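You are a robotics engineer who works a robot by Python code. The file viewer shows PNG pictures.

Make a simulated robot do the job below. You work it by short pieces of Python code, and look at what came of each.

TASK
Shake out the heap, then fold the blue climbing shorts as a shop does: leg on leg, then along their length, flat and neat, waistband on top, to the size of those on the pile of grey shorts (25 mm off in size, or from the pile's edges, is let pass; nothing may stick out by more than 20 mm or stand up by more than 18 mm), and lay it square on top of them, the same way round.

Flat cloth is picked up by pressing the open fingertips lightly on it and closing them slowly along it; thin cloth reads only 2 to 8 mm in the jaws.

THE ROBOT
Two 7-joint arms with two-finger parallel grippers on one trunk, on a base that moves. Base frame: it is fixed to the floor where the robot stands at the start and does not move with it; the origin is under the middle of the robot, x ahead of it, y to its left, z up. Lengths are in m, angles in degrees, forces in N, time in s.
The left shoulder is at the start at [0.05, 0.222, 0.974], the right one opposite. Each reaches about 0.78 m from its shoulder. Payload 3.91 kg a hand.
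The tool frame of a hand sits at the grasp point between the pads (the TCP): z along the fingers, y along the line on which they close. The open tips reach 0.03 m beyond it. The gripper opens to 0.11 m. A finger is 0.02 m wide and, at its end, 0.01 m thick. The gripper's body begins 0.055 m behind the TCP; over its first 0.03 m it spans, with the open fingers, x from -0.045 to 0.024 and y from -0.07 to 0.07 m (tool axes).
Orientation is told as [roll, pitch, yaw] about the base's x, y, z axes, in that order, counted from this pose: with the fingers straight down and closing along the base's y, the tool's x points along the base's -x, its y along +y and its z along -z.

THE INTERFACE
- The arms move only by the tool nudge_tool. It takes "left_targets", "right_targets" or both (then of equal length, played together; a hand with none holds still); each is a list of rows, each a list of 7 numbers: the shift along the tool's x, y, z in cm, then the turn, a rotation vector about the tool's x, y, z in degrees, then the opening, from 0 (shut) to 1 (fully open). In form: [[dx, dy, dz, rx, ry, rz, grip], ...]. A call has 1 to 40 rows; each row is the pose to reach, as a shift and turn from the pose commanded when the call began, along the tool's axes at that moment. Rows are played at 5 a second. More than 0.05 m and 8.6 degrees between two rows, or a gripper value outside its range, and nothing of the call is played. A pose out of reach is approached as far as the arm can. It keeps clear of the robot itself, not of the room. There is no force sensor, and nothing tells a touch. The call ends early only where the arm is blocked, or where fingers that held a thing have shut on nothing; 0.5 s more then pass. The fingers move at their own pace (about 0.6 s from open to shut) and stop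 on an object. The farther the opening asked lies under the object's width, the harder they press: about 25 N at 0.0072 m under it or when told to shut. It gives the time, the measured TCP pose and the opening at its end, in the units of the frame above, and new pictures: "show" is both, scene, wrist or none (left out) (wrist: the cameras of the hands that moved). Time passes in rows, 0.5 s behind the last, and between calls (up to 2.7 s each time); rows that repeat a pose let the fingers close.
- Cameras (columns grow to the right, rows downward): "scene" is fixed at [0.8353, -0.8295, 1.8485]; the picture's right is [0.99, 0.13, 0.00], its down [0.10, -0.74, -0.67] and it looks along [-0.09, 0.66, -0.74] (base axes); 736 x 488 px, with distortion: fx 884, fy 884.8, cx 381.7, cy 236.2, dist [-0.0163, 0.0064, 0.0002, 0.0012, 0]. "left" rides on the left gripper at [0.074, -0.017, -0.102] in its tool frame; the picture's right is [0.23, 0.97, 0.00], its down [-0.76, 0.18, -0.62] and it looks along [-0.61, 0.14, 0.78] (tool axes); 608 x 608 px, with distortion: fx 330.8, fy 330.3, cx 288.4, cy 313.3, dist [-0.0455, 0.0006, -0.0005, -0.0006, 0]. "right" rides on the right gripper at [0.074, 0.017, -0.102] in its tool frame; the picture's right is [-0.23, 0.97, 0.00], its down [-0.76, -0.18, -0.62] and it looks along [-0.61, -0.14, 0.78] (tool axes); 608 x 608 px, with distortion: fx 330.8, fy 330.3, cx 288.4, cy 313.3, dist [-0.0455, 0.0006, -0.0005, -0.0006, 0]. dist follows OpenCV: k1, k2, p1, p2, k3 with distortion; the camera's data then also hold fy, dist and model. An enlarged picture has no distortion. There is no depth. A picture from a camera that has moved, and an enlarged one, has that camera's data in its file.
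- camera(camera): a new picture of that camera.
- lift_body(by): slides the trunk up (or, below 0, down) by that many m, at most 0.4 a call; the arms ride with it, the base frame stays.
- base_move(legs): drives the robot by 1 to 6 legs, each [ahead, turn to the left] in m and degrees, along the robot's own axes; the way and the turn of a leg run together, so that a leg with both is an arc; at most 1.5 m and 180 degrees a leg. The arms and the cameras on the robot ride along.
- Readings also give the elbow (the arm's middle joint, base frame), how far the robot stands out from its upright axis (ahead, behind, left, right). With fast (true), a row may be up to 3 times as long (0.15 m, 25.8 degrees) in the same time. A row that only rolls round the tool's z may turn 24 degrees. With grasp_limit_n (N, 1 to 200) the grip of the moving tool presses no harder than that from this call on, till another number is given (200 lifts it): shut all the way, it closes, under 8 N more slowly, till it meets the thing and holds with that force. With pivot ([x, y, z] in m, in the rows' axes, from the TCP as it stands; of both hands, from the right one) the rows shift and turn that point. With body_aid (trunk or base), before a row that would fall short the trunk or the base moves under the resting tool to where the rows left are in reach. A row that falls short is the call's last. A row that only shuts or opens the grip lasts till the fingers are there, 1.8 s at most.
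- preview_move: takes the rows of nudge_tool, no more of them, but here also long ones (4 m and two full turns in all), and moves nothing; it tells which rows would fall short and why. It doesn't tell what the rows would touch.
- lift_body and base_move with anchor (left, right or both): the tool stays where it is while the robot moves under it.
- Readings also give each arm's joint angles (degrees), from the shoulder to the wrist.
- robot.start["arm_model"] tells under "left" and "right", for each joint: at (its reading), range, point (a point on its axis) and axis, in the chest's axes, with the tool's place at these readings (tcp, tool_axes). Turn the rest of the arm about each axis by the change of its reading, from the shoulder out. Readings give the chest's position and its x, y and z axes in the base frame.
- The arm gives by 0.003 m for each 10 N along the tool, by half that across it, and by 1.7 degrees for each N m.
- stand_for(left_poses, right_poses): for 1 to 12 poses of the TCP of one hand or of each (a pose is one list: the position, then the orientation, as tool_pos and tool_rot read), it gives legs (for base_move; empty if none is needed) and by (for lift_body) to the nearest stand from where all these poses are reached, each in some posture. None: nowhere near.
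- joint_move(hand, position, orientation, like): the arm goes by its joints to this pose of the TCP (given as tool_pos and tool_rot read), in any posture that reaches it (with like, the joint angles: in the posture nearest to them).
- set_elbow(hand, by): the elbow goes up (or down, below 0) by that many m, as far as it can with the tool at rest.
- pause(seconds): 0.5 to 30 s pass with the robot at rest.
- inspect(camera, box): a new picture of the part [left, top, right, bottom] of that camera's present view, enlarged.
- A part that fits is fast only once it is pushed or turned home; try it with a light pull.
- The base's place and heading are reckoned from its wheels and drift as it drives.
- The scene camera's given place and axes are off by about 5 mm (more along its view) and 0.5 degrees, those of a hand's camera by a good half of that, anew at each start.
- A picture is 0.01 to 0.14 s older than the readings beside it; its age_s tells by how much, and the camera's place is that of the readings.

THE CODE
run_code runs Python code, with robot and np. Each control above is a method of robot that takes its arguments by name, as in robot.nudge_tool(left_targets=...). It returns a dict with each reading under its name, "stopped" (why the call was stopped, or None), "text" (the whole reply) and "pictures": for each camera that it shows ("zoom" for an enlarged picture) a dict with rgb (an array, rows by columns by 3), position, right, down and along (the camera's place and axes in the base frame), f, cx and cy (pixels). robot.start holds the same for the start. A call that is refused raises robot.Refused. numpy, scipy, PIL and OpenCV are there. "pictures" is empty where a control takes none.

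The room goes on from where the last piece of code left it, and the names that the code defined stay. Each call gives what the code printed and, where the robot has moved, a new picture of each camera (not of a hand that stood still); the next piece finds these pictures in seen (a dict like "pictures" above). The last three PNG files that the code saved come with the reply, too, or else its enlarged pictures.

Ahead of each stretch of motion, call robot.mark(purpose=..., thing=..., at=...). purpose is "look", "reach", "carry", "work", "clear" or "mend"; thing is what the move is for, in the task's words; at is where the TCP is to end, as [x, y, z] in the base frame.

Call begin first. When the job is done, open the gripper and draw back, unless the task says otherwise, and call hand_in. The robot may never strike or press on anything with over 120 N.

Request:
begin()

```text
The code runs in /workdir/runs/start0.
clock: 0.0
left_tool_pos: [0.4473, 0.1027, 0.9878]
left_tool_rot: [-0.1, 0.0, 0.0]
left_opening: 0.11
left_joint angles: [125.7, 25.3, -102.6, 83.9, 121.5, -97.0, 56.9]
left_elbow: [0.278, 0.332, 1.132]
right_tool_pos: [0.4276, -0.2665, 0.9757]
right_tool_rot: [0.0, 0.0, 0.0]
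right_opening: 0.11
right_joint angles: [137.3, 49.1, -118.6, 94.8, -60.1, 97.0, -140.1]
right_elbow: [0.198, -0.436, 1.12]
trunk travel left (down, up): [-0.216, 0.267]
robot x, y, heading: [0.0005, -0.0005, 0.3]
stands out: [0.5, 0.29, 0.4, 0.51]
chest position: [-0.0, 0.0, 0.9738]
chest axes: [[1.0, 0.0, 0.0], [0.0, 1.0, 0.0], [0.0, 0.0, 1.0]]
at 0 s; pictures: scene, right, left
```

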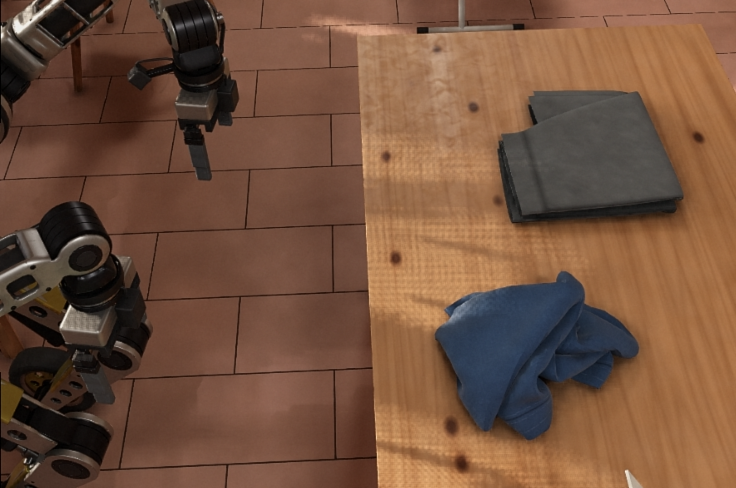

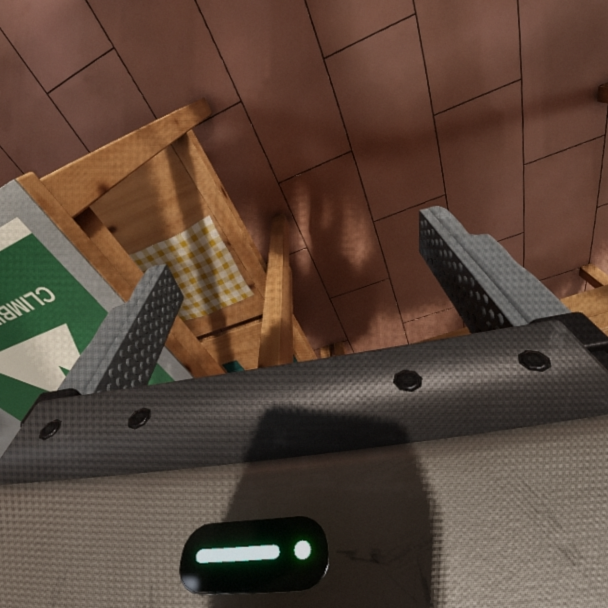

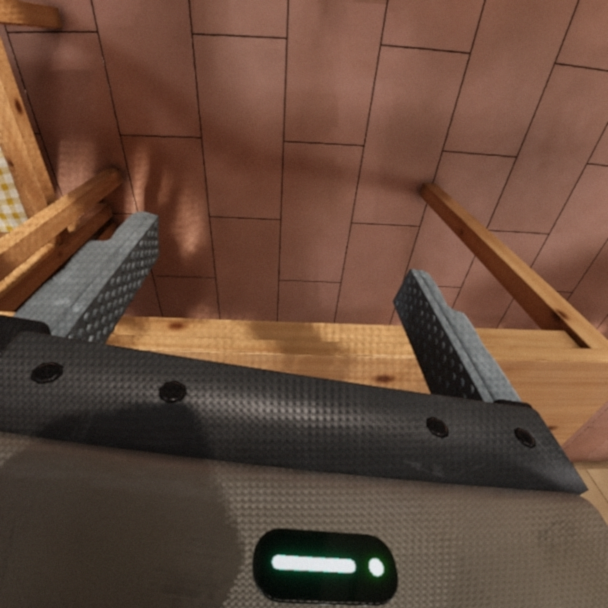

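```python
import json
s=robot.start
for k,v in s.items():
    if k not in('pictures',): print(k, v)
for k,v in s['pictures'].items():
    print(k,{a:b for a,b in v.items() if a!='rgb'})
r1=robot.inspect(camera='scene',box=[480,70,700,240])
r2=robot.inspect(camera='scene',box=[420,255,660,455])
print(r1['text'])
print({a:b for a,b in r1['pictures']['zoom'].items() if a!='rgb'}, r1['pictures']['zoom']['rgb'].shape)
```

```text
stopped None
text clock: 0.0
left_tool_pos: [0.4473, 0.1027, 0.9878]
left_tool_rot: [-0.1, 0.0, 0.0]
left_opening: 0.11
left_joint angles: [125.7, 25.3, -102.6, 83.9, 121.5, -97.0, 56.9]
left_elbow: [0.278, 0.332, 1.132]
right_tool_pos: [0.4276, -0.2665, 0.9757]
right_tool_rot: [0.0, 0.0, 0.0]
right_opening: 0.11
right_joint angles: [137.3, 49.1, -118.6, 94.8, -60.1, 97.0, -140.1]
right_elbow: [0.198, -0.436, 1.12]
trunk travel left (down, up): [-0.216, 0.267]
robot x, y, heading: [0.0005, -0.0005, 0.3]
stands out: [0.5, 0.29, 0.4, 0.51]
chest position: [-0.0, 0.0, 0.9738]
chest axes: [[1.0, 0.0, 0.0], [0.0, 1.0, 0.0], [0.0, 0.0, 1.0]]
clock 0.0
left_tool_pos [0.4473, 0.1027, 0.9878]
left_tool_rot [-0.1, 0.0, 0.0]
left_opening 0.11
left_joint angles [125.7, 25.3, -102.6, 83.9, 121.5, -97.0, 56.9]
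left_elbow [0.278, 0.332, 1.132]
right_tool_pos [0.4276, -0.2665, 0.9757]
right_tool_rot [0.0, 0.0, 0.0]
right_opening 0.11
right_joint angles [137.3, 49.1, -118.6, 94.8, -60.1, 97.0, -140.1]
right_elbow [0.198, -0.436, 1.12]
trunk travel left (down, up) [-0.216, 0.267]
robot x, y, heading [0.0005, -0.0005, 0.3]
stands out [0.5, 0.29, 0.4, 0.51]
chest position [-0.0, 0.0, 0.9738]
chest axes [[1.0, 0.0, 0.0], [0.0, 1.0, 0.0], [0.0, 0.0, 1.0]]
arm_model {'left': {'at': [125.73, 25.33, -102.64, 83.88, 121.51, -96.99, 56.93], 'range': [[-66.0, 170.0], [-23.0, 147.0], [-147.0, 147.0], [2.0, 144.0], [-164.0, 164.0], [-115.0, 115.0], [-172.0, 172.0]], 'point': [[0.05, 0.1578, 0.0], [0.05, 0.2222, 0.0], [0.1155, 0.2604, 0.0471], [0.2777, 0.3319, 0.1584], [0.3412, 0.2657, 0.18], [0.4474, 0.1029, 0.204], [0.4474, 0.1028, 0.149]], 'axis': [[0.0, -1.0, 0.0], [-0.584, 0.0, 0.8117], [-0.7337, -0.4278, -0.5279], [0.4939, 0.1977, -0.8467], [-0.5422, 0.8313, -0.1221], [-0.8377, -0.5462, 0.001], [0.0006, 0.001, 1.0]], 'slides': [False, False, False, False, False, False, False], 'tcp': [0.4473, 0.1027, 0.014], 'tool_axes': [[-1.0, -0.0006, 0.0006], [-0.0006, 1.0, -0.001], [-0.0006, -0.001, -1.0]]}, 'right': {'at': [137.34, 49.09, -118.59, 94.78, -60.14, 97.05, -140.09], 'range': [[-66.0, 170.0], [-23.0, 147.0], [-147.0, 147.0], [2.0, 144.0], [-164.0, 164.0], [-115.0, 115.0], [-172.0, 172.0]], 'point': [[0.05, -0.1578, 0.0], [0.05, -0.2222, 0.0], [0.0896, -0.2897, 0.043], [0.1981, -0.4357, 0.1466], [0.2785, -0.3911, 0.1678], [0.4277, -0.2666, 0.1919], [0.4277, -0.2665, 0.1369]], 'axis': [[0.0, -1.0, 0.0], [0.7354, 0.0, -0.6776], [0.4438, -0.7558, 0.4816], [-0.4006, 0.3134, 0.861], [0.7618, 0.636, 0.1229], [-0.6409, 0.7676, 0.0006], [-0.0002, 0.0006, -1.0]], 'slides': [False, False, False, False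, False, False, False], 'tcp': [0.4276, -0.2665, 0.0019], 'tool_axes': [[-1.0, 0.0008, 0.0002], [0.0008, 1.0, 0.0006], [-0.0002, 0.0006, -1.0]]}}
scene {'position': array([ 0.8353, -0.8295,  1.8485]), 'right': array([0.9914, 0.1309, 0.    ]), 'down': array([ 0.0972, -0.7362, -0.6697]), 'along': array([-0.0876,  0.664 , -0.7426]), 'f': 884.0, 'cx': 381.7, 'cy': 236.2, 'fy': 884.8, 'dist': array([-0.0163,  0.0064,  0.0002,  0.0012,  0.    ]), 'model': 'radial', 'age_s': 0.083}
right {'position': array([ 0.3537, -0.2492,  1.0779]), 'right': array([ 0.229 ,  0.9735, -0.    ]), 'down': array([ 0.7613, -0.179 ,  0.6232]), 'along': array([ 0.6067, -0.1427, -0.7821]), 'f': 330.8, 'cx': 288.4, 'cy': 313.3, 'fy': 330.3, 'dist': array([-0.0455,  0.0006, -0.0005, -0.0006,  0.    ]), 'model': 'radial', 'age_s': 0.091}
left {'position': array([0.3746, 0.0854, 1.0902]), 'right': array([-0.2267,  0.974 , -0.0014]), 'down': array([0.7621, 0.1783, 0.6226]), 'along': array([ 0.6066,  0.1401, -0.7826]), 'f': 330.8, 'cx': 288.4, 'cy': 313.3, 'fy': 330.3, 'dist': array([-0.0455,  0.0006, -0.0005, -0.0006,  0.    ]), 'model': 'radial', 'age_s': 0.109}
2.86 times; it has an f, cx and cy of its own
{'position': array([ 0.8353, -0.8295,  1.8485]), 'right': array([0.9914, 0.1309, 0.    ]), 'down': array([ 0.0972, -0.7362, -0.6697]), 'along': array([-0.0876,  0.664 , -0.7426]), 'f': 2526.9, 'cx': -228.0, 'cy': 475.3, 'age_s': 0.083} (486, 736, 3)
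at 0 s; pictures: 002_zoom.png, 003_zoom.png
```

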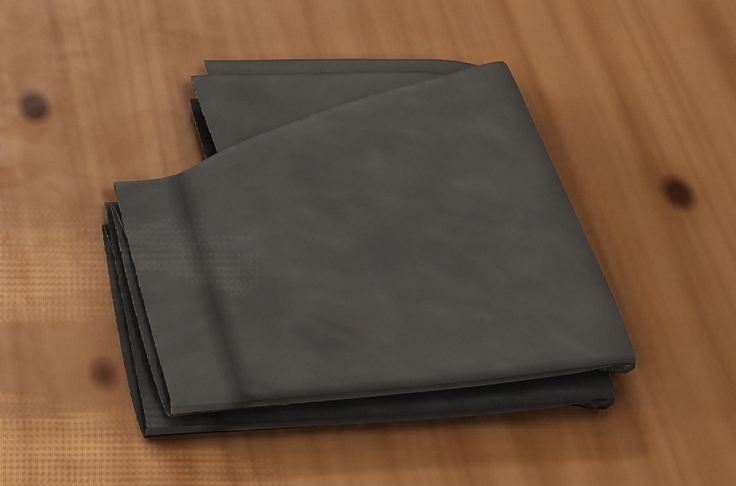

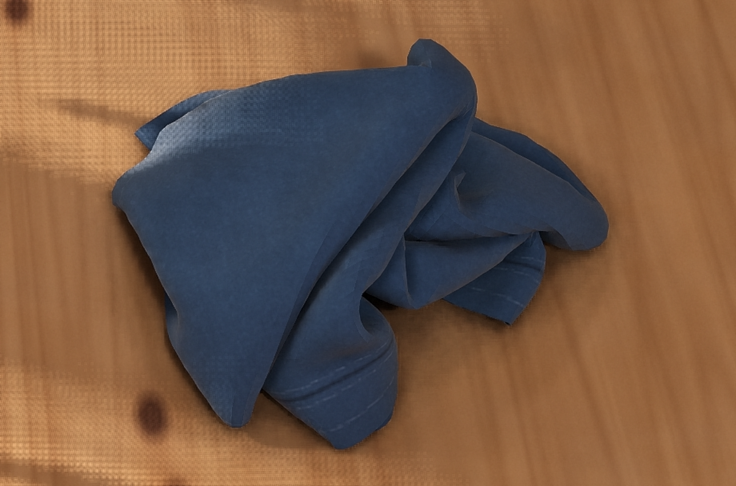

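```python
r1=robot.inspect(camera='scene',box=[480,350,640,450])
r2=robot.inspect(camera='scene',box=[425,270,545,360])
r3=robot.inspect(camera='scene',box=[480,80,600,230])
```

```text
at 0 s; pictures: 004_zoom.png, 005_zoom.png, 006_zoom.png
```

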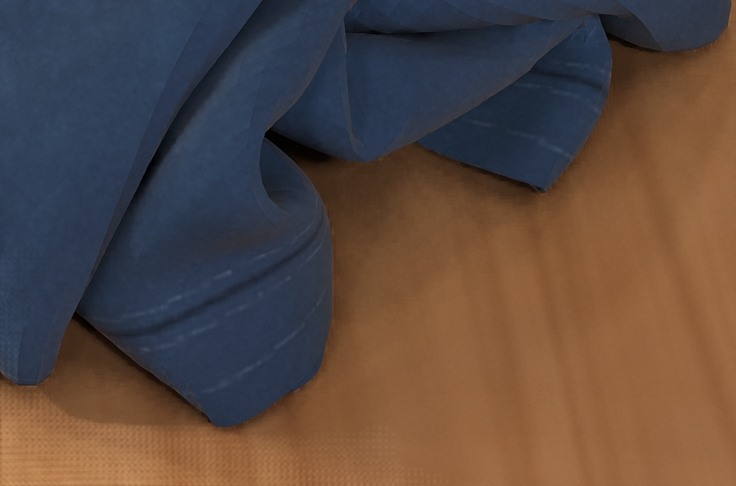

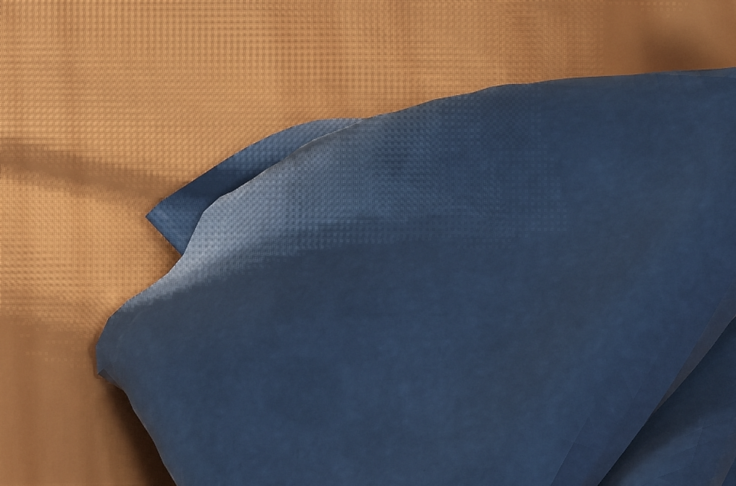

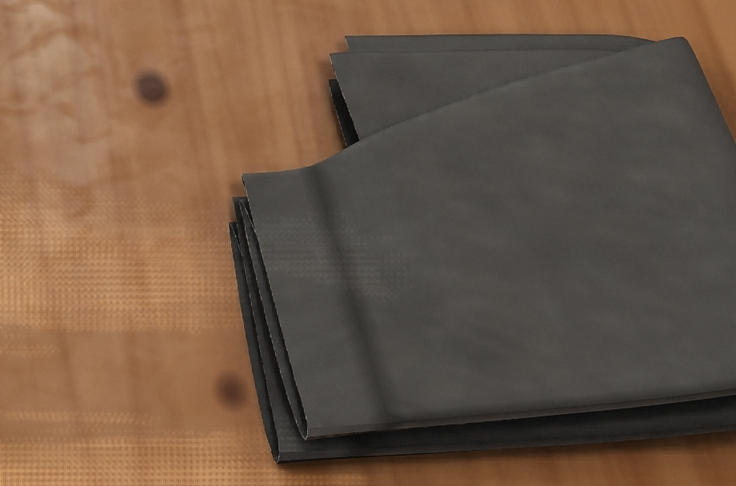

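```python
import cv2
from PIL import Image
from scipy.spatial.transform import Rotation as Rot
def ray(c,u,v):
    K=np.array([[c['f'],0,c['cx']],[0,c.get('fy',c['f']),c['cy']],[0,0,1.]])
    d=np.array(c['dist'],float) if 'dist' in c else np.zeros(5)
    p=cv2.undistortPoints(np.array([[[u,v]]],float),K,d)[0,0]
    r=np.array(c['along'])+p[0]*np.array(c['right'])+p[1]*np.array(c['down'])
    return np.array(c['position']),r/np.linalg.norm(r)
def onz(c,u,v,z):
    o,r=ray(c,u,v); return o+r*(z-o[2])/r[2]
def proj(c,P):
    P=np.atleast_2d(np.array(P,float))-np.array(c['position'])
    Q=np.stack([P@c['right'],P@c['down'],P@c['along']],1)
    K=np.array([[c['f'],0,c['cx']],[0,c.get('fy',c['f']),c['cy']],[0,0,1.]])
    d=np.array(c['dist'],float) if 'dist' in c else np.zeros(5)
    return cv2.projectPoints(Q,np.zeros(3),np.zeros(3),K,d)[0][:,0]
def tri(*obs):
    A=np.zeros((3,3));b=np.zeros(3)
    for c,u,v in obs:
        o,r=ray(c,u,v);M=np.eye(3)-np.outer(r,r);A+=M;b+=M@o
    P=np.linalg.solve(A,b)
    return P,[round(float(np.linalg.norm(np.cross(P-ray(c,u,v)[0],ray(c,u,v)[1]))),4) for c,u,v in obs]
np.set_printoptions(precision=4,suppress=True)
S0=robot.start['pictures']
sc,L0,R0=S0['scene'],S0['left'],S0['right']
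for a in [(176,325),(385,378)]:
    for b in [(395,258),(386,156),(451,425),(461,463),(473,107),(498,200)]:
        print(a,b,tri((L0,*a),(sc,*b)))
for z in (0.7,0.75,0.8):
    print(z,[onz(sc,*p,z) for p in [(358,37),(377,487),(702,25)]],[onz(L0,*p,z) for p in [(110,317),(390,324),(600,330)]])
r=robot.inspect(camera='left',box=[60,280,608,440])
r=robot.inspect(camera='right',box=[0,80,400,440])
r=robot.inspect(camera='scene',box=[560,400,736,488])
```

```text
(176, 325) (395, 258) (array([0.7093, 0.0331, 0.7847]), [0.0453, 0.0453])
(176, 325) (386, 156) (array([0.6523, 0.0801, 0.9067]), [0.0931, 0.0931])
(176, 325) (451, 425) (array([ 0.8617, -0.0565,  0.5515]), [0.0171, 0.0171])
(176, 325) (461, 463) (array([ 0.8949, -0.08  ,  0.499 ]), [0.0342, 0.0342])
(176, 325) (473, 107) (array([0.7203, 0.0992, 0.9347]), [0.1644, 0.1644])
(176, 325) (498, 200) (array([0.7949, 0.0658, 0.8111]), [0.1342, 0.1342])
(385, 378) (395, 258) (array([0.7315, 0.2674, 0.6884]), [0.0818, 0.0818])
(385, 378) (386, 156) (array([0.6926, 0.3002, 0.7898]), [0.0041, 0.0041])
(385, 378) (451, 425) (array([0.8308, 0.182 , 0.5614]), [0.2256, 0.2256])
(385, 378) (461, 463) (array([0.8386, 0.1448, 0.5625]), [0.2583, 0.2583])
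(385, 378) (473, 107) (array([0.8147, 0.4087, 0.7429]), [0.0719, 0.0719])
(385, 378) (498, 200) (array([0.9051, 0.4381, 0.5793]), [0.0038, 0.0038])
0.7 [array([0.571 , 0.7746, 0.7   ]), array([ 0.7548, -0.27  ,  0.7   ]), array([1.3261, 0.9209, 0.7   ])] [array([ 0.7469, -0.1109,  0.7   ]), array([0.6618, 0.3138, 0.7   ]), array([0.5948, 0.6629, 0.7   ])]
0.75 [array([0.5825, 0.7048, 0.75  ]), array([ 0.7583, -0.2943,  0.75  ]), array([1.3047, 0.8447, 0.75  ])] [array([ 0.6992, -0.0858,  0.75  ]), array([0.625 , 0.2846, 0.75  ]), array([0.5666, 0.5889, 0.75  ])]
0.8 [array([0.594 , 0.6349, 0.8   ]), array([ 0.7618, -0.3187,  0.8   ]), array([1.2834, 0.7685, 0.8   ])] [array([ 0.6515, -0.0606,  0.8   ]), array([0.5882, 0.2553, 0.8   ]), array([0.5383, 0.5149, 0.8   ])]
at 0 s; pictures: 007_zoom.png, 008_zoom.png, 009_zoom.png
```

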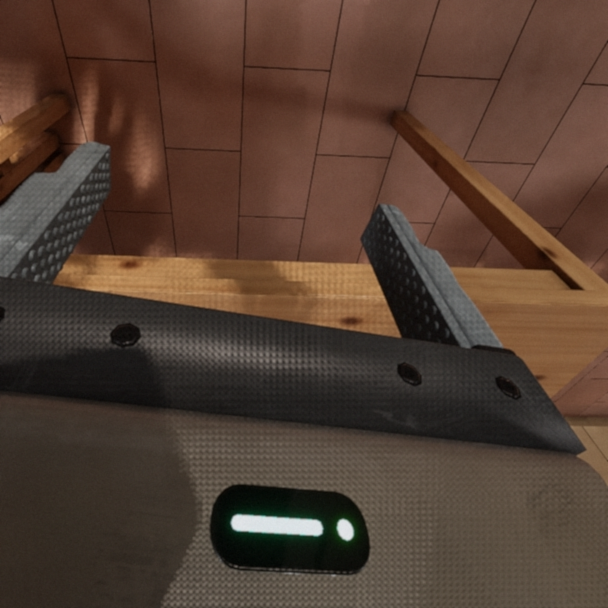

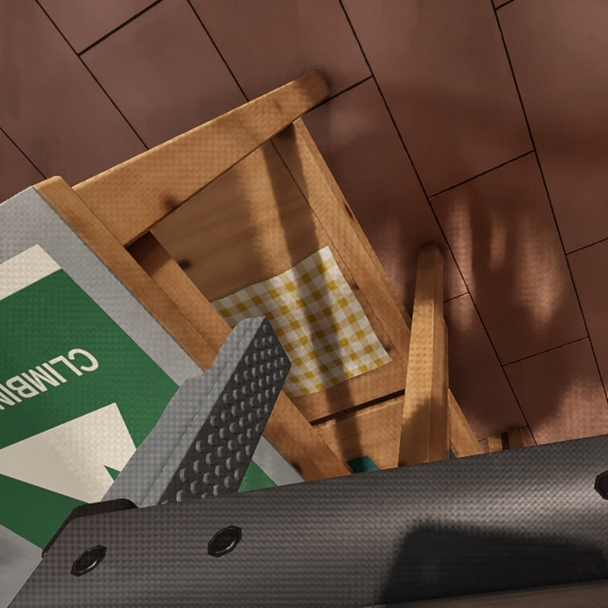

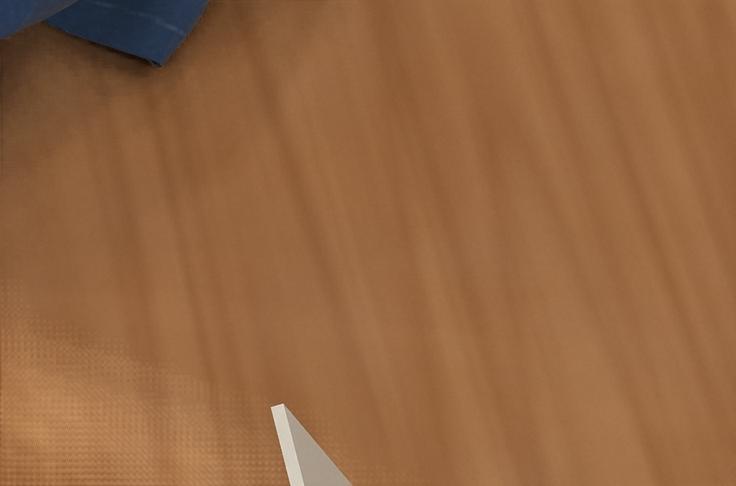

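```python
def topview(c,z,x0,x1,y0,y1,res=0.001,grid=0.05,T=None):
    # picture: up = +x, left = +y
    xs=np.arange(x1,x0,-res); ys=np.arange(y1,y0,-res)
    X,Y=np.meshgrid(xs,ys,indexing='ij')
    P=np.stack([X.ravel(),Y.ravel(),np.full(X.size,z)],1)
    if T is not None: P=T(P)
    Q=P-np.array(c['position'])
    a=Q@c['right'];b=Q@c['down'];d=Q@c['along']
    bad=d<0.02; d=np.where(bad,1,d)
    a/=d;b/=d
    r2=a*a+b*b; bad|=r2>2.5
    if 'dist' in c:
        k1,k2,p1,p2,k3=c['dist'];f=1+k1*r2+k2*r2*r2
        a,b=a*f+2*p1*a*b+p2*(r2+2*a*a),b*f+p1*(r2+2*b*b)+2*p2*a*b
    u=a*c['f']+c['cx'];v=b*c.get('fy',c['f'])+c['cy']
    u[bad]=-10
    im=cv2.remap(np.ascontiguousarray(c['rgb']),u.reshape(X.shape).astype('f4'),v.reshape(X.shape).astype('f4'),cv2.INTER_CUBIC)
    if grid:
        ov=im.copy()
        for x in np.arange(np.ceil(x0/grid)*grid,x1,grid):
            r=int(round((x1-x)/res));cv2.line(ov,(0,r),(im.shape[1],r),(255,255,255),1)
        for y in np.arange(np.ceil(y0/grid)*grid,y1,grid):
            q=int(round((y1-y)/res));cv2.line(ov,(q,0),(q,im.shape[0]),(255,255,255),1)
        im=cv2.addWeighted(im,0.8,ov,0.2,0)
        for x in np.arange(np.ceil(x0/grid)*grid,x1,grid):
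            r=int(round((x1-x)/res));cv2.putText(im,'%.2f'%x,(2,r-2),0,0.38,(255,255,0),1)
        for y in np.arange(np.ceil(y0/grid)*grid,y1,grid):
            q=int(round((y1-y)/res));cv2.putText(im,'%.2f'%y,(q-14,12),0,0.36,(255,255,0),1)
    return im
def save(n,im): Image.fromarray(im).save(n)
save('top.png',topview(sc,0.785,0.55,1.35,-0.4,0.8,0.00125))
save('topL.png',topview(L0,0.785,0.45,1.0,-0.4,0.8,0.00125))
save('topR.png',topview(R0,0.77,0.25,1.0,-1.0,0.2,0.00125))
```

```text
at 0 s; pictures: top.png, topL.png, topR.png
```

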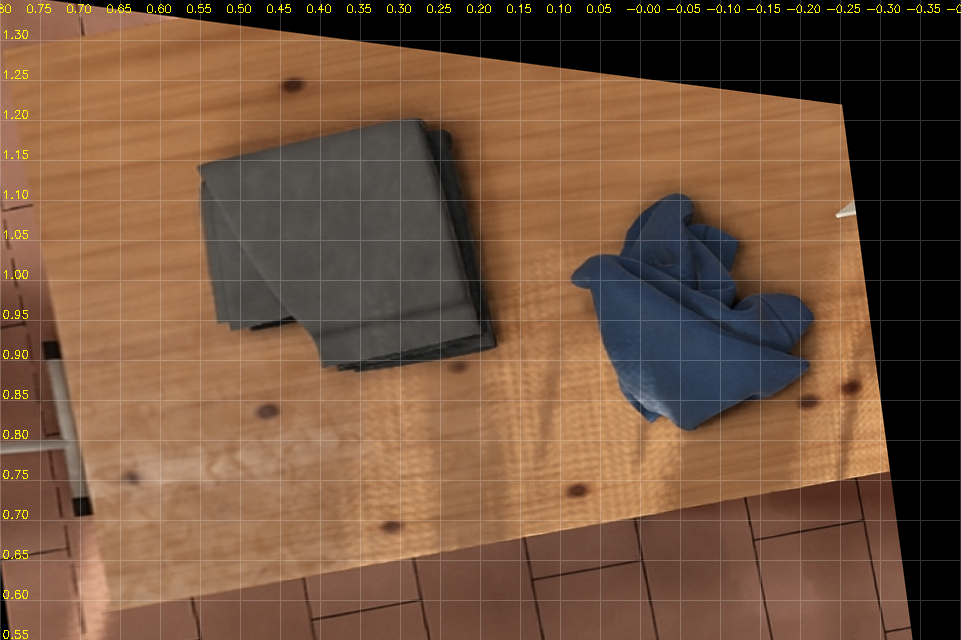

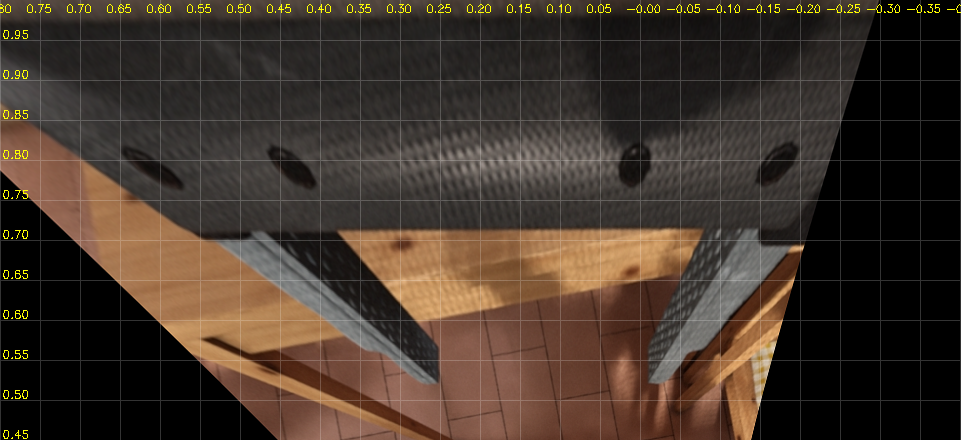

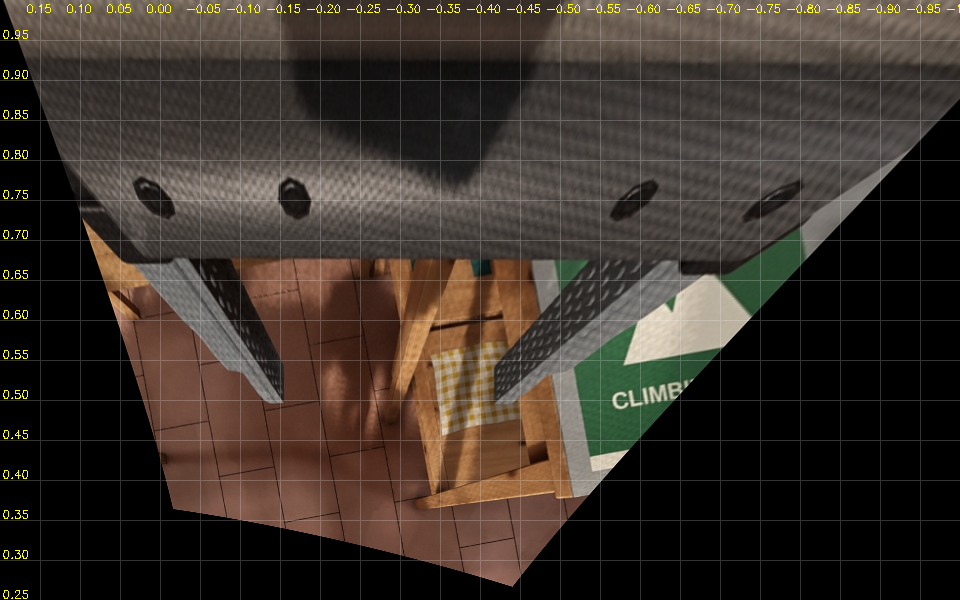

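```python
r=robot.inspect(camera='scene',box=[0,190,240,488])
r=robot.inspect(camera='scene',box=[0,0,300,200])
print(proj(sc,[[0,0,0],[0.3,0,0],[0.3,0.3,0],[0.3,-0.3,0],[0.1,0,0.97],[0.1,0,0.7],[0.2,0,0.4]]))
for p in [(50,400),(75,465),(125,350)]:
    print(p,[onz(sc,*p,z) for z in (0.05,0.1,0.3,0.5)])
print(robot.stand_for(left_poses=[[1.2,0.15,0.82,0,0,10]],right_poses=[[1.25,-0.2,0.82,0,0,10]]))
```

```text
[[ 64.5681 477.2975]
 [192.9184 493.9053]
 [225.9697 380.5457]
 [152.7158 632.198 ]
 [-48.6176 171.0715]
 [  9.7229 288.4709]
 [108.6221 392.3657]]
(50, 400) [array([-0.0838,  0.1619,  0.05  ]), array([-0.0582,  0.1344,  0.1   ]), array([0.044 , 0.0241, 0.3   ]), array([ 0.1462, -0.0861,  0.5   ])]
(75, 465) [array([0.0349, 0.0093, 0.05  ]), array([ 0.0572, -0.0141,  0.1   ]), array([ 0.1462, -0.1073,  0.3   ]), array([ 0.2352, -0.2006,  0.5   ])]
(125, 350) [array([0.0461, 0.3226, 0.05  ]), array([0.0681, 0.2906, 0.1   ]), array([0.1558, 0.1625, 0.3   ]), array([0.2436, 0.0344, 0.5   ])]
{'stopped': None, 'text': 'legs: None\nby: None', 'legs': None, 'by': None, 'pictures': {}}
at 0 s; pictures: scene, 010_zoom.png, 011_zoom.png
```

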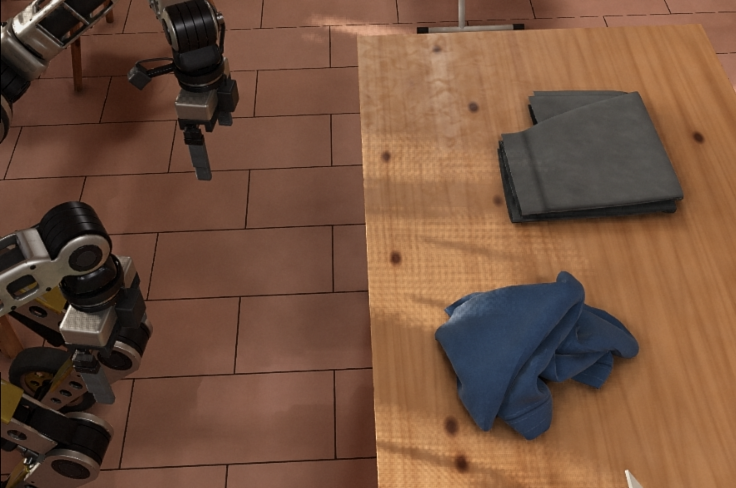

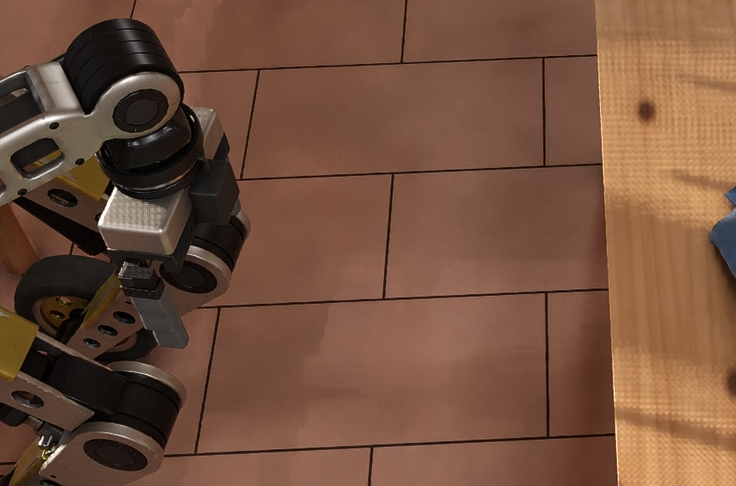

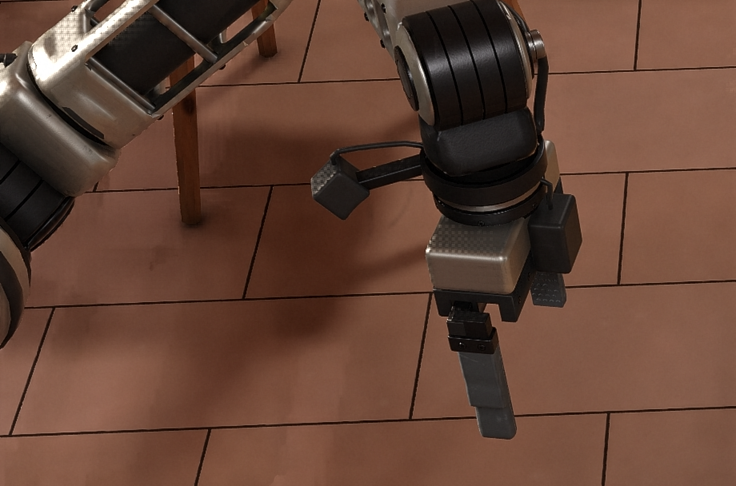

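```python
from scipy.optimize import fsolve, least_squares
TA=np.radians(10.0); O=np.array([0.703,0.0])
eu=np.array([np.cos(TA),np.sin(TA),0]); ev=np.array([-np.sin(TA),np.cos(TA),0]); ez=np.array([0,0,1.])
def W(u,v,z=0): return np.array([O[0],O[1],0])+u*eu+v*ev+z*ez
def UV(P):
    P=np.array(P,float); d=P-np.array([O[0],O[1],0]); return np.stack([d@eu,d@ev,P[...,2]],-1)
def arcs(p,legs):
    x,y,h=p; h=np.radians(h)
    for a,t in legs:
        t=np.radians(t); c=a if abs(t)<1e-6 else 2*a/t*np.sin(t/2)
        x+=c*np.cos(h+t/2);y+=c*np.sin(h+t/2);h+=t
    return np.array([x,y,np.degrees(h)])
tg=W(-0.29,-0.06)
p0=[0.0005,-0.0005,0.3]
f=lambda q:arcs(p0,[[0.12,q[0]],[q[1],9.7-q[0]]])[:2]-tg[:2]
q=fsolve(f,[-30,0.3]);legs=[[0.12,float(q[0])],[float(q[1]),float(9.7-q[0])]]
print(legs,arcs(p0,legs))
robot.mark(purpose='reach',thing='blue climbing shorts',at=[float(x) for x in W(0.14,-0.33,0.976)])
r=robot.base_move(legs=legs)
print(r['text'])
```

```text
[[0.12, -36.313069200917774], [0.3321560858499132, 46.01306920091777]] [ 0.4278 -0.1094 10.    ]
clock: 4.4
left_tool_pos: [0.8395, 0.0659, 0.9878]
left_tool_rot: [-0.1, 0.0, 9.7]
left_opening: 0.11
left_joint angles: [125.6, 25.3, -102.5, 83.7, 121.4, -97.1, 56.9]
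left_elbow: [0.634, 0.263, 1.132]
right_tool_pos: [0.8817, -0.3016, 0.9753]
right_tool_rot: [0.0, 0.0, 9.6]
right_opening: 0.11
right_joint angles: [137.2, 49.2, -118.4, 94.8, -60.3, 97.1, -140.1]
right_elbow: [0.684, -0.507, 1.12]
trunk travel left (down, up): [-0.216, 0.267]
robot x, y, heading: [0.4147, -0.1084, 9.6]
stands out: [0.5, 0.29, 0.4, 0.51]
chest position: [0.4152, -0.1103, 0.9738]
chest axes: [[0.9858, 0.1679, -0.0001], [-0.1679, 0.9858, -0.0001], [0.0001, 0.0001, 1.0]]
at 4 s; pictures: scene, right, left
```

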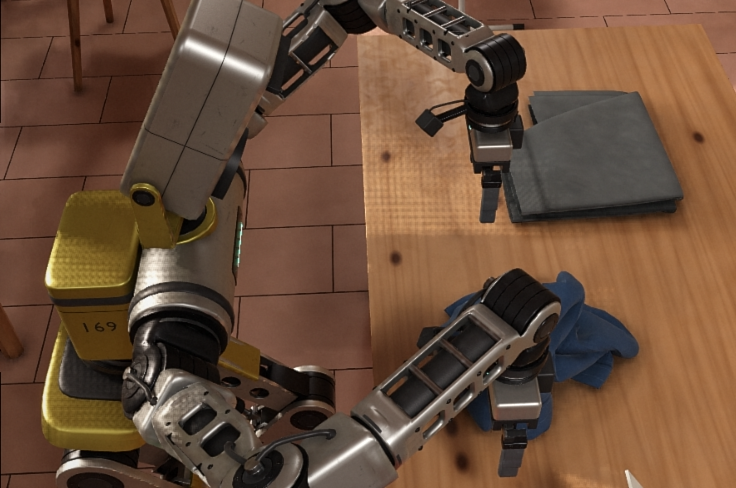

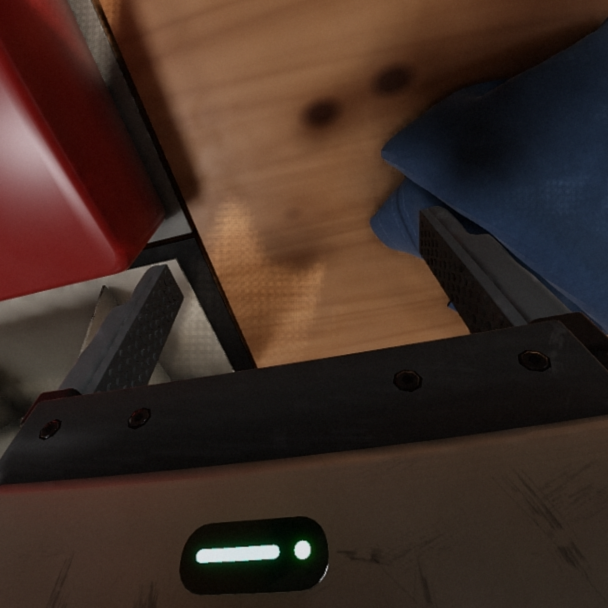

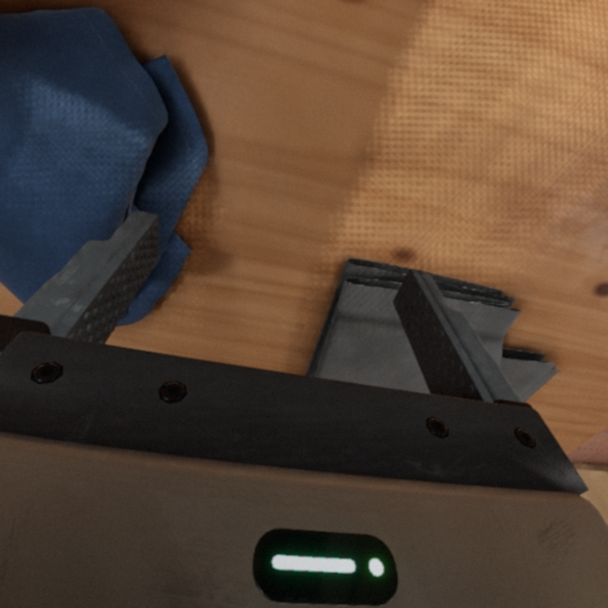

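```python
S1={k:v for k,v in seen.items()}
sc1,L1,R1=S1['scene'],S1['left'],S1['right']
for a,b in [((322,112),(461,463)),((392,79),(451,425))]:
    print('R',tri((R1,*a),(sc,*b)))
for a,b in [((403,254),(498,200)),((603,289),(473,107))]:
    print('L',tri((L1,*a),(sc,*b)))
print('pile corner',tri((L1,348,260),(sc,512,222)))
Tw=lambda P: W(0,0,0)+P[:,:1]*eu+P[:,1:2]*ev+P[:,2:3]*ez
save('topR.png',topview(R1,0.785,-0.05,0.6,-0.8,0.1,0.001,T=Tw))
save('topL.png',topview(L1,0.785,-0.05,0.6,-0.3,0.6,0.001,T=Tw))
save('top.png',topview(sc,0.785,-0.05,0.7,-0.45,0.7,0.00125,T=Tw))
```

```text
R (array([ 0.8534, -0.2713,  0.7937]), [0.0125, 0.0125])
R (array([ 0.8348, -0.226 ,  0.8105]), [0.0134, 0.0134])
L (array([0.8851, 0.2168, 0.7858]), [0.0107, 0.0107])
L (array([0.8359, 0.5898, 0.6838]), [0.0009, 0.0009])
pile corner (array([0.9099, 0.1629, 0.7938]), [0.0098, 0.0098])
at 4 s; pictures: topR.png, topL.png, top.png
```

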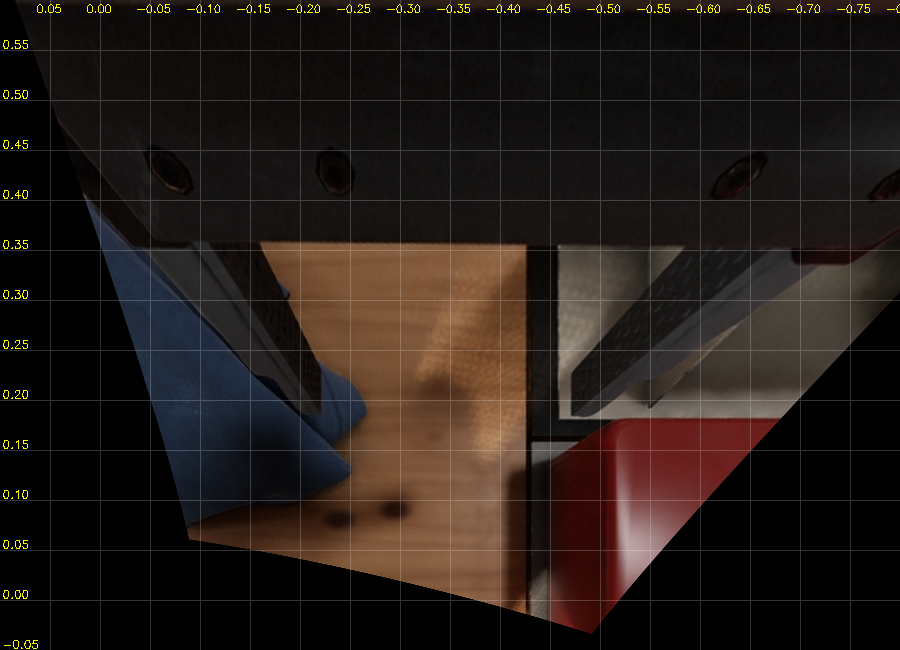

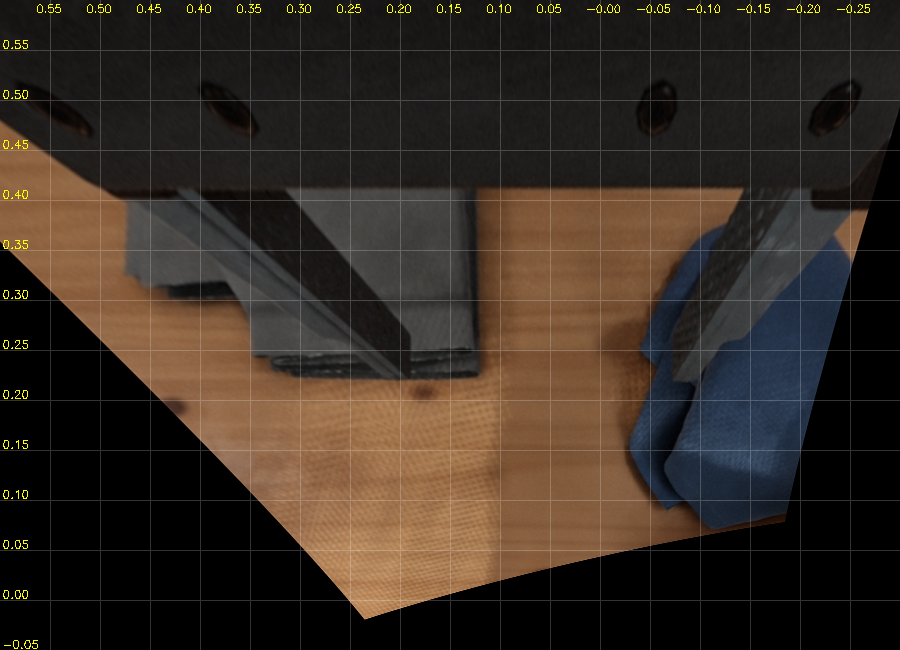

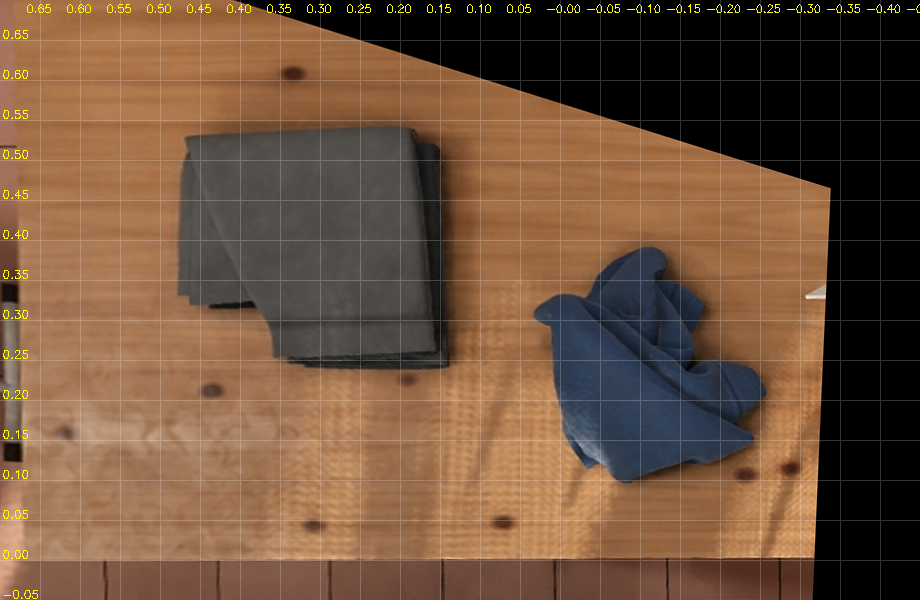

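```python
r=robot.inspect(camera='right',box=[0,200,260,460])
r=robot.inspect(camera='scene',box=[590,440,680,488])
r=robot.inspect(camera='left',box=[290,220,570,420])
for z in (0.85,0.9,0.95,1.0,1.05,1.1,1.15): print(z,UV(onz(sc,627,470,z)),proj(R1,onz(sc,627,470,z)))
print(UV(R1['position']))
```

```text
0.85 [ 0.3097 -0.3396  0.85  ] [[319.9171 372.6667]]
0.9 [ 0.2935 -0.3647  0.9   ] [[293.173  407.8135]]
0.95 [ 0.2773 -0.3897  0.95  ] [[256.9503 455.1238]]
1.0 [ 0.2611 -0.4148  1.    ] [[205.7467 521.3963]]
1.05 [ 0.2449 -0.4398  1.05  ] [[130.0632 617.8579]]
1.1 [ 0.2288 -0.4649  1.1   ] [[ 18.305  755.2513]]
1.15 [ 0.2126 -0.4899  1.15  ] [[-56.351  815.9226]]
[ 0.0499 -0.3103  1.0776]
at 4 s; pictures: 016_zoom.png, 017_zoom.png, 018_zoom.png
```

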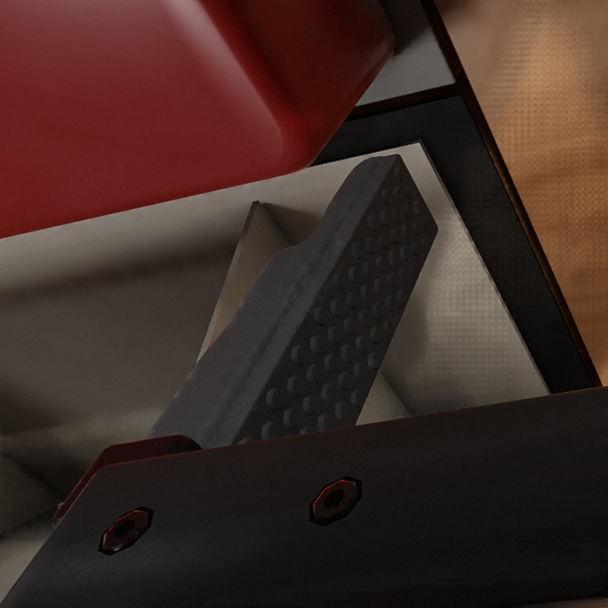

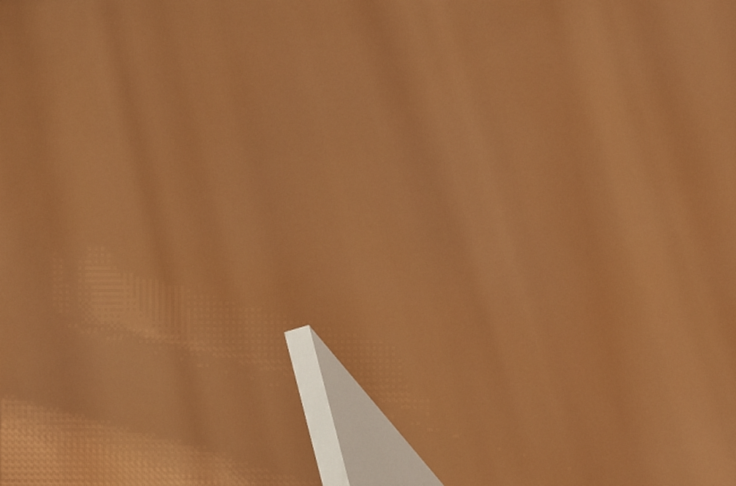

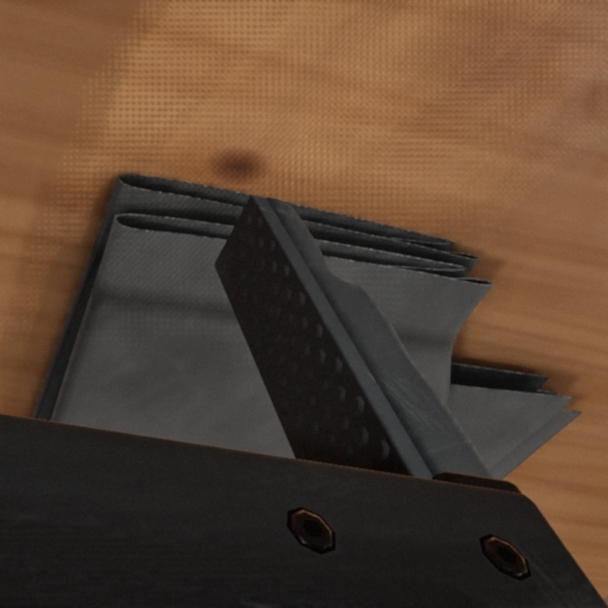

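```python
r=robot.inspect(camera='right',box=[350,130,490,330])
r=robot.inspect(camera='left',box=[0,0,260,340])
r=robot.inspect(camera='scene',box=[150,150,400,488])
print(UV(onz(sc,243,240,0.974)), UV(np.array([0.4152, -0.1103, 0.9738])))
print(tri((R1,370,222),(sc,531,439)), tri((R1,381,153),(sc,487,431)),tri((R1,448,305),(sc,599,389)))
```

```text
[-0.1639 -0.0507  0.974 ] [-0.3026 -0.0586  0.9738]
(array([ 0.9502, -0.2176,  0.7713]), [0.0112, 0.0112]) (array([ 0.8866, -0.2176,  0.7825]), [0.0126, 0.0126]) (array([ 1.0515, -0.1196,  0.7706]), [0.0039, 0.0039])
at 4 s; pictures: 019_zoom.png, 020_zoom.png, 021_zoom.png
```

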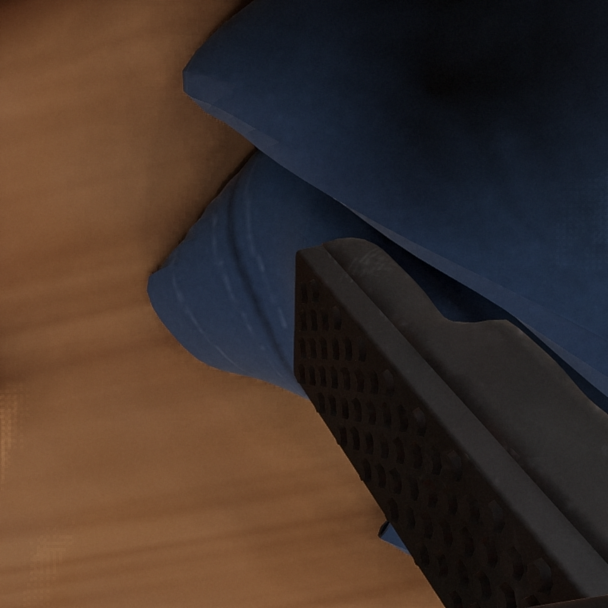

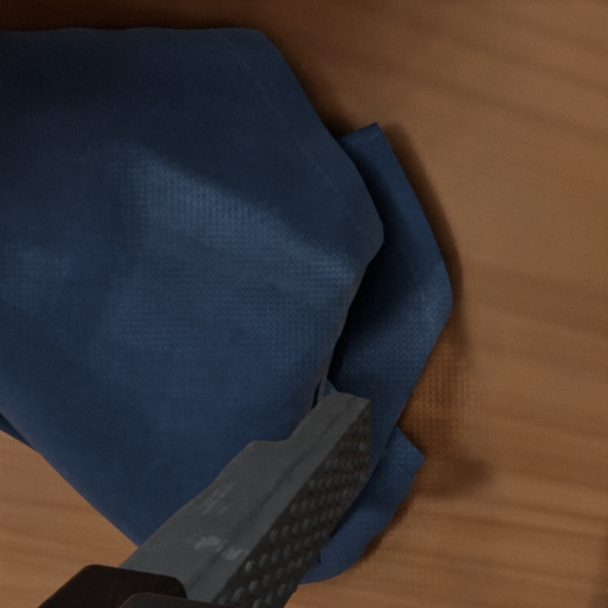

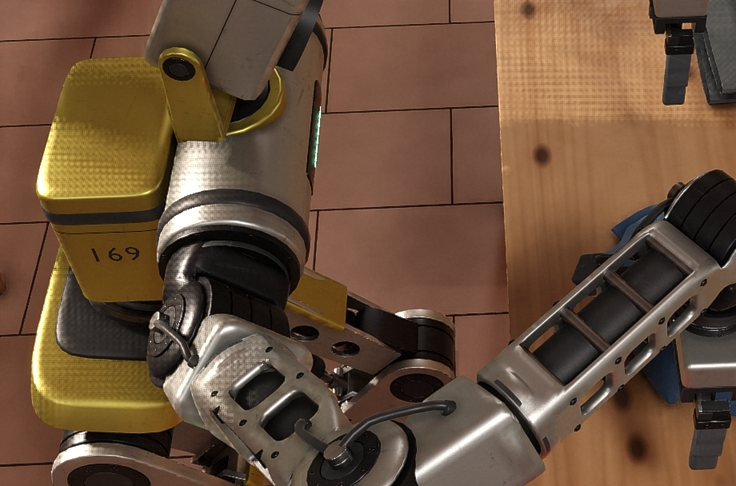

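```python
from scipy.spatial.transform import Slerp
from scipy.interpolate import PchipInterpolator
RD=np.diag([-1.,1,-1]); RT=Rot.from_euler('z',TA).as_matrix()
def ori(yaw,tilt=0,tdir=0):
    t=np.radians(tdir); ax=np.array([np.sin(t),-np.cos(t),0])
    return RT@Rot.from_rotvec(ax*np.radians(tilt)).as_matrix()@Rot.from_euler('z',yaw,degrees=True).as_matrix()@RD
def rpy2R(e): return Rot.from_euler('xyz',e,degrees=True).as_matrix()@RD
def R2rpy(R): return Rot.from_matrix(R@RD).as_euler('xyz',degrees=True)
last={}; cmd={}; par={}; grip={'left':1.0,'right':1.0}
def note(r,sync=True):
    for k,v in r.items():
        if k not in('pictures','text'): last[k]=v
    if sync:
        for h in('left','right'):
            if h+'_tool_pos' in r: cmd[h]=(np.array(r[h+'_tool_pos'],float),rpy2R(r[h+'_tool_rot']))
def status():
    for h in('left','right'):
        print(h,'uvz',UV(last[h+'_tool_pos']),'rot',last[h+'_tool_rot'],'open',last[h+'_opening'],'j',last[h+'_joint angles'],'elb',UV(last[h+'_elbow']))
    print('stopped',last.get('stopped'),'clock',last.get('clock'),'chest',UV(last['chest position']))
# waypoint: [u,v,z,yaw,tilt_u,tilt_v,opening(m)] ; tilt_u: fingers lean toward +u, tilt_v: toward +v
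def pose(w):
    return W(*w[:3]),ori(w[3],np.hypot(w[4],w[5]),np.degrees(np.arctan2(w[5],w[4])))
def cur(h,yaw_hint=None):
    p,R=cmd[h]; Rt=RT.T@R; z=Rt[:,2]
    tilt=np.degrees(np.arccos(np.clip(-z[2],-1,1))); td=np.arctan2(z[1],z[0])
    ax=np.array([np.sin(td),-np.cos(td),0])
    Ry=Rot.from_rotvec(ax*np.radians(tilt)).as_matrix().T@Rt@RD
    yaw=np.degrees(np.arctan2(Ry[1,0],Ry[0,0]))
    hint=par.get(h,0) if yaw_hint is None else yaw_hint
    yaw+=360*np.round((hint-yaw)/360)
    return np.array([*UV(p),yaw,tilt*np.cos(td),tilt*np.sin(td),grip[h]*0.11])
def path(h,wps,ns,smooth=True):
    P=np.array([cur(h)]+[list(w) for w in wps],float); t=np.r_[0,np.cumsum(ns)]
    tt=np.arange(1,t[-1]+1)
    if smooth and len(P)>2: return PchipInterpolator(t,P,axis=0)(tt)
    return np.stack([np.interp(tt,t,P[:,i]) for i in range(7)],1)
def rows(h,Wp):
    p0,R0_=cmd[h]; out=[]; pp,Rp=p0,R0_; md=ma=0
    for w in Wp:
        p,R=pose(w)
        md=max(md,np.linalg.norm(p-pp)); ma=max(ma,np.degrees(Rot.from_matrix(Rp.T@R).magnitude())); pp,Rp=p,R
        out.append([*map(float,100*R0_.T@(p-p0)),*map(float,Rot.from_matrix(R0_.T@R).as_rotvec(degrees=True)),float(np.clip(w[6]/0.11,0,1))])
    return out,md,ma
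def play(L=None,R=None,preview=False,show=None,sync=False,**kw):
    a={}
    for h,Wp in(('left',L),('right',R)):
        if Wp is not None:
            a[h+'_targets'],md,ma=rows(h,Wp); print(h,len(Wp),'rows, max step %.3f m %.1f deg'%(md,ma))
    if preview:
        r=robot.preview_move(**a); print(r['text']); return r
    if show: kw['show']=show
    r=robot.nudge_tool(**a,**kw)
    note(r,sync=False)
    for h,Wp in(('left',L),('right',R)):
        if Wp is not None:
            cmd[h]=pose(Wp[-1]); par[h]=Wp[-1][3]; grip[h]=float(np.clip(Wp[-1][6]/0.11,0,1))
    if r['stopped'] or sync:
        note(r)
        if r['stopped']: print(r['text'])
    status(); return r
note({'left_tool_pos':[0.8395,0.0659,0.9878],'left_tool_rot':[-0.1,0,9.7],'right_tool_pos':[0.8817,-0.3016,0.9753],'right_tool_rot':[0,0,9.6]})
print(cur('left'),cur('right'))
PR=path('right',[[0.175,-0.255,0.895,-155,0,0,0.055]],[19])
PL=path('left',[[0.235,-0.01,0.975,-28,13,-7,0.055]],[19])
r=play(PL,PR,preview=True)
```

```text
[ 0.1459  0.0412  0.9878 -0.3    -0.0005 -0.1     0.11  ] [ 0.1236 -0.328   0.9753 -0.4     0.      0.      0.11  ]
left 19 rows, max step 0.005 m 1.7 deg
right 19 rows, max step 0.006 m 8.1 deg
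every row is in reach
at 4 s; pictures: scene
```

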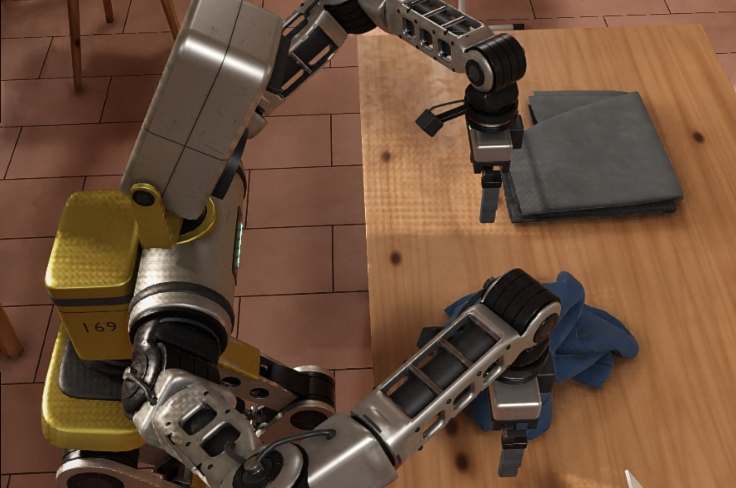

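```python
def mark(p,t,w): robot.mark(purpose=p,thing=t,at=[float(x) for x in W(*w[:3])])
TH='blue climbing shorts'
mark('reach',TH,[0.185,-0.245,0.81])
r=play(PL,PR,show='both')
S2=r['pictures']
```

```text
left 19 rows, max step 0.005 m 1.7 deg
right 19 rows, max step 0.006 m 8.1 deg
left uvz [ 0.2349 -0.0103  0.9752] rot [0.1, -14.6, -18.2] open 0.055 j [117.7, 16.6, -98.6, 69.6, 108.8, -85.6, 24.7] elb [0.0087 0.2279 1.106 ]
right uvz [ 0.1756 -0.2547  0.895 ] rot [0.0, -0.1, -144.9] open 0.055 j [127.9, 34.1, -124.9, 89.4, -58.8, 80.7, 17.6] elb [-0.0454 -0.4357  1.122 ]
stopped None clock 8.7 chest [-0.3022 -0.0588  0.9739]
at 9 s; pictures: scene, right, left
```

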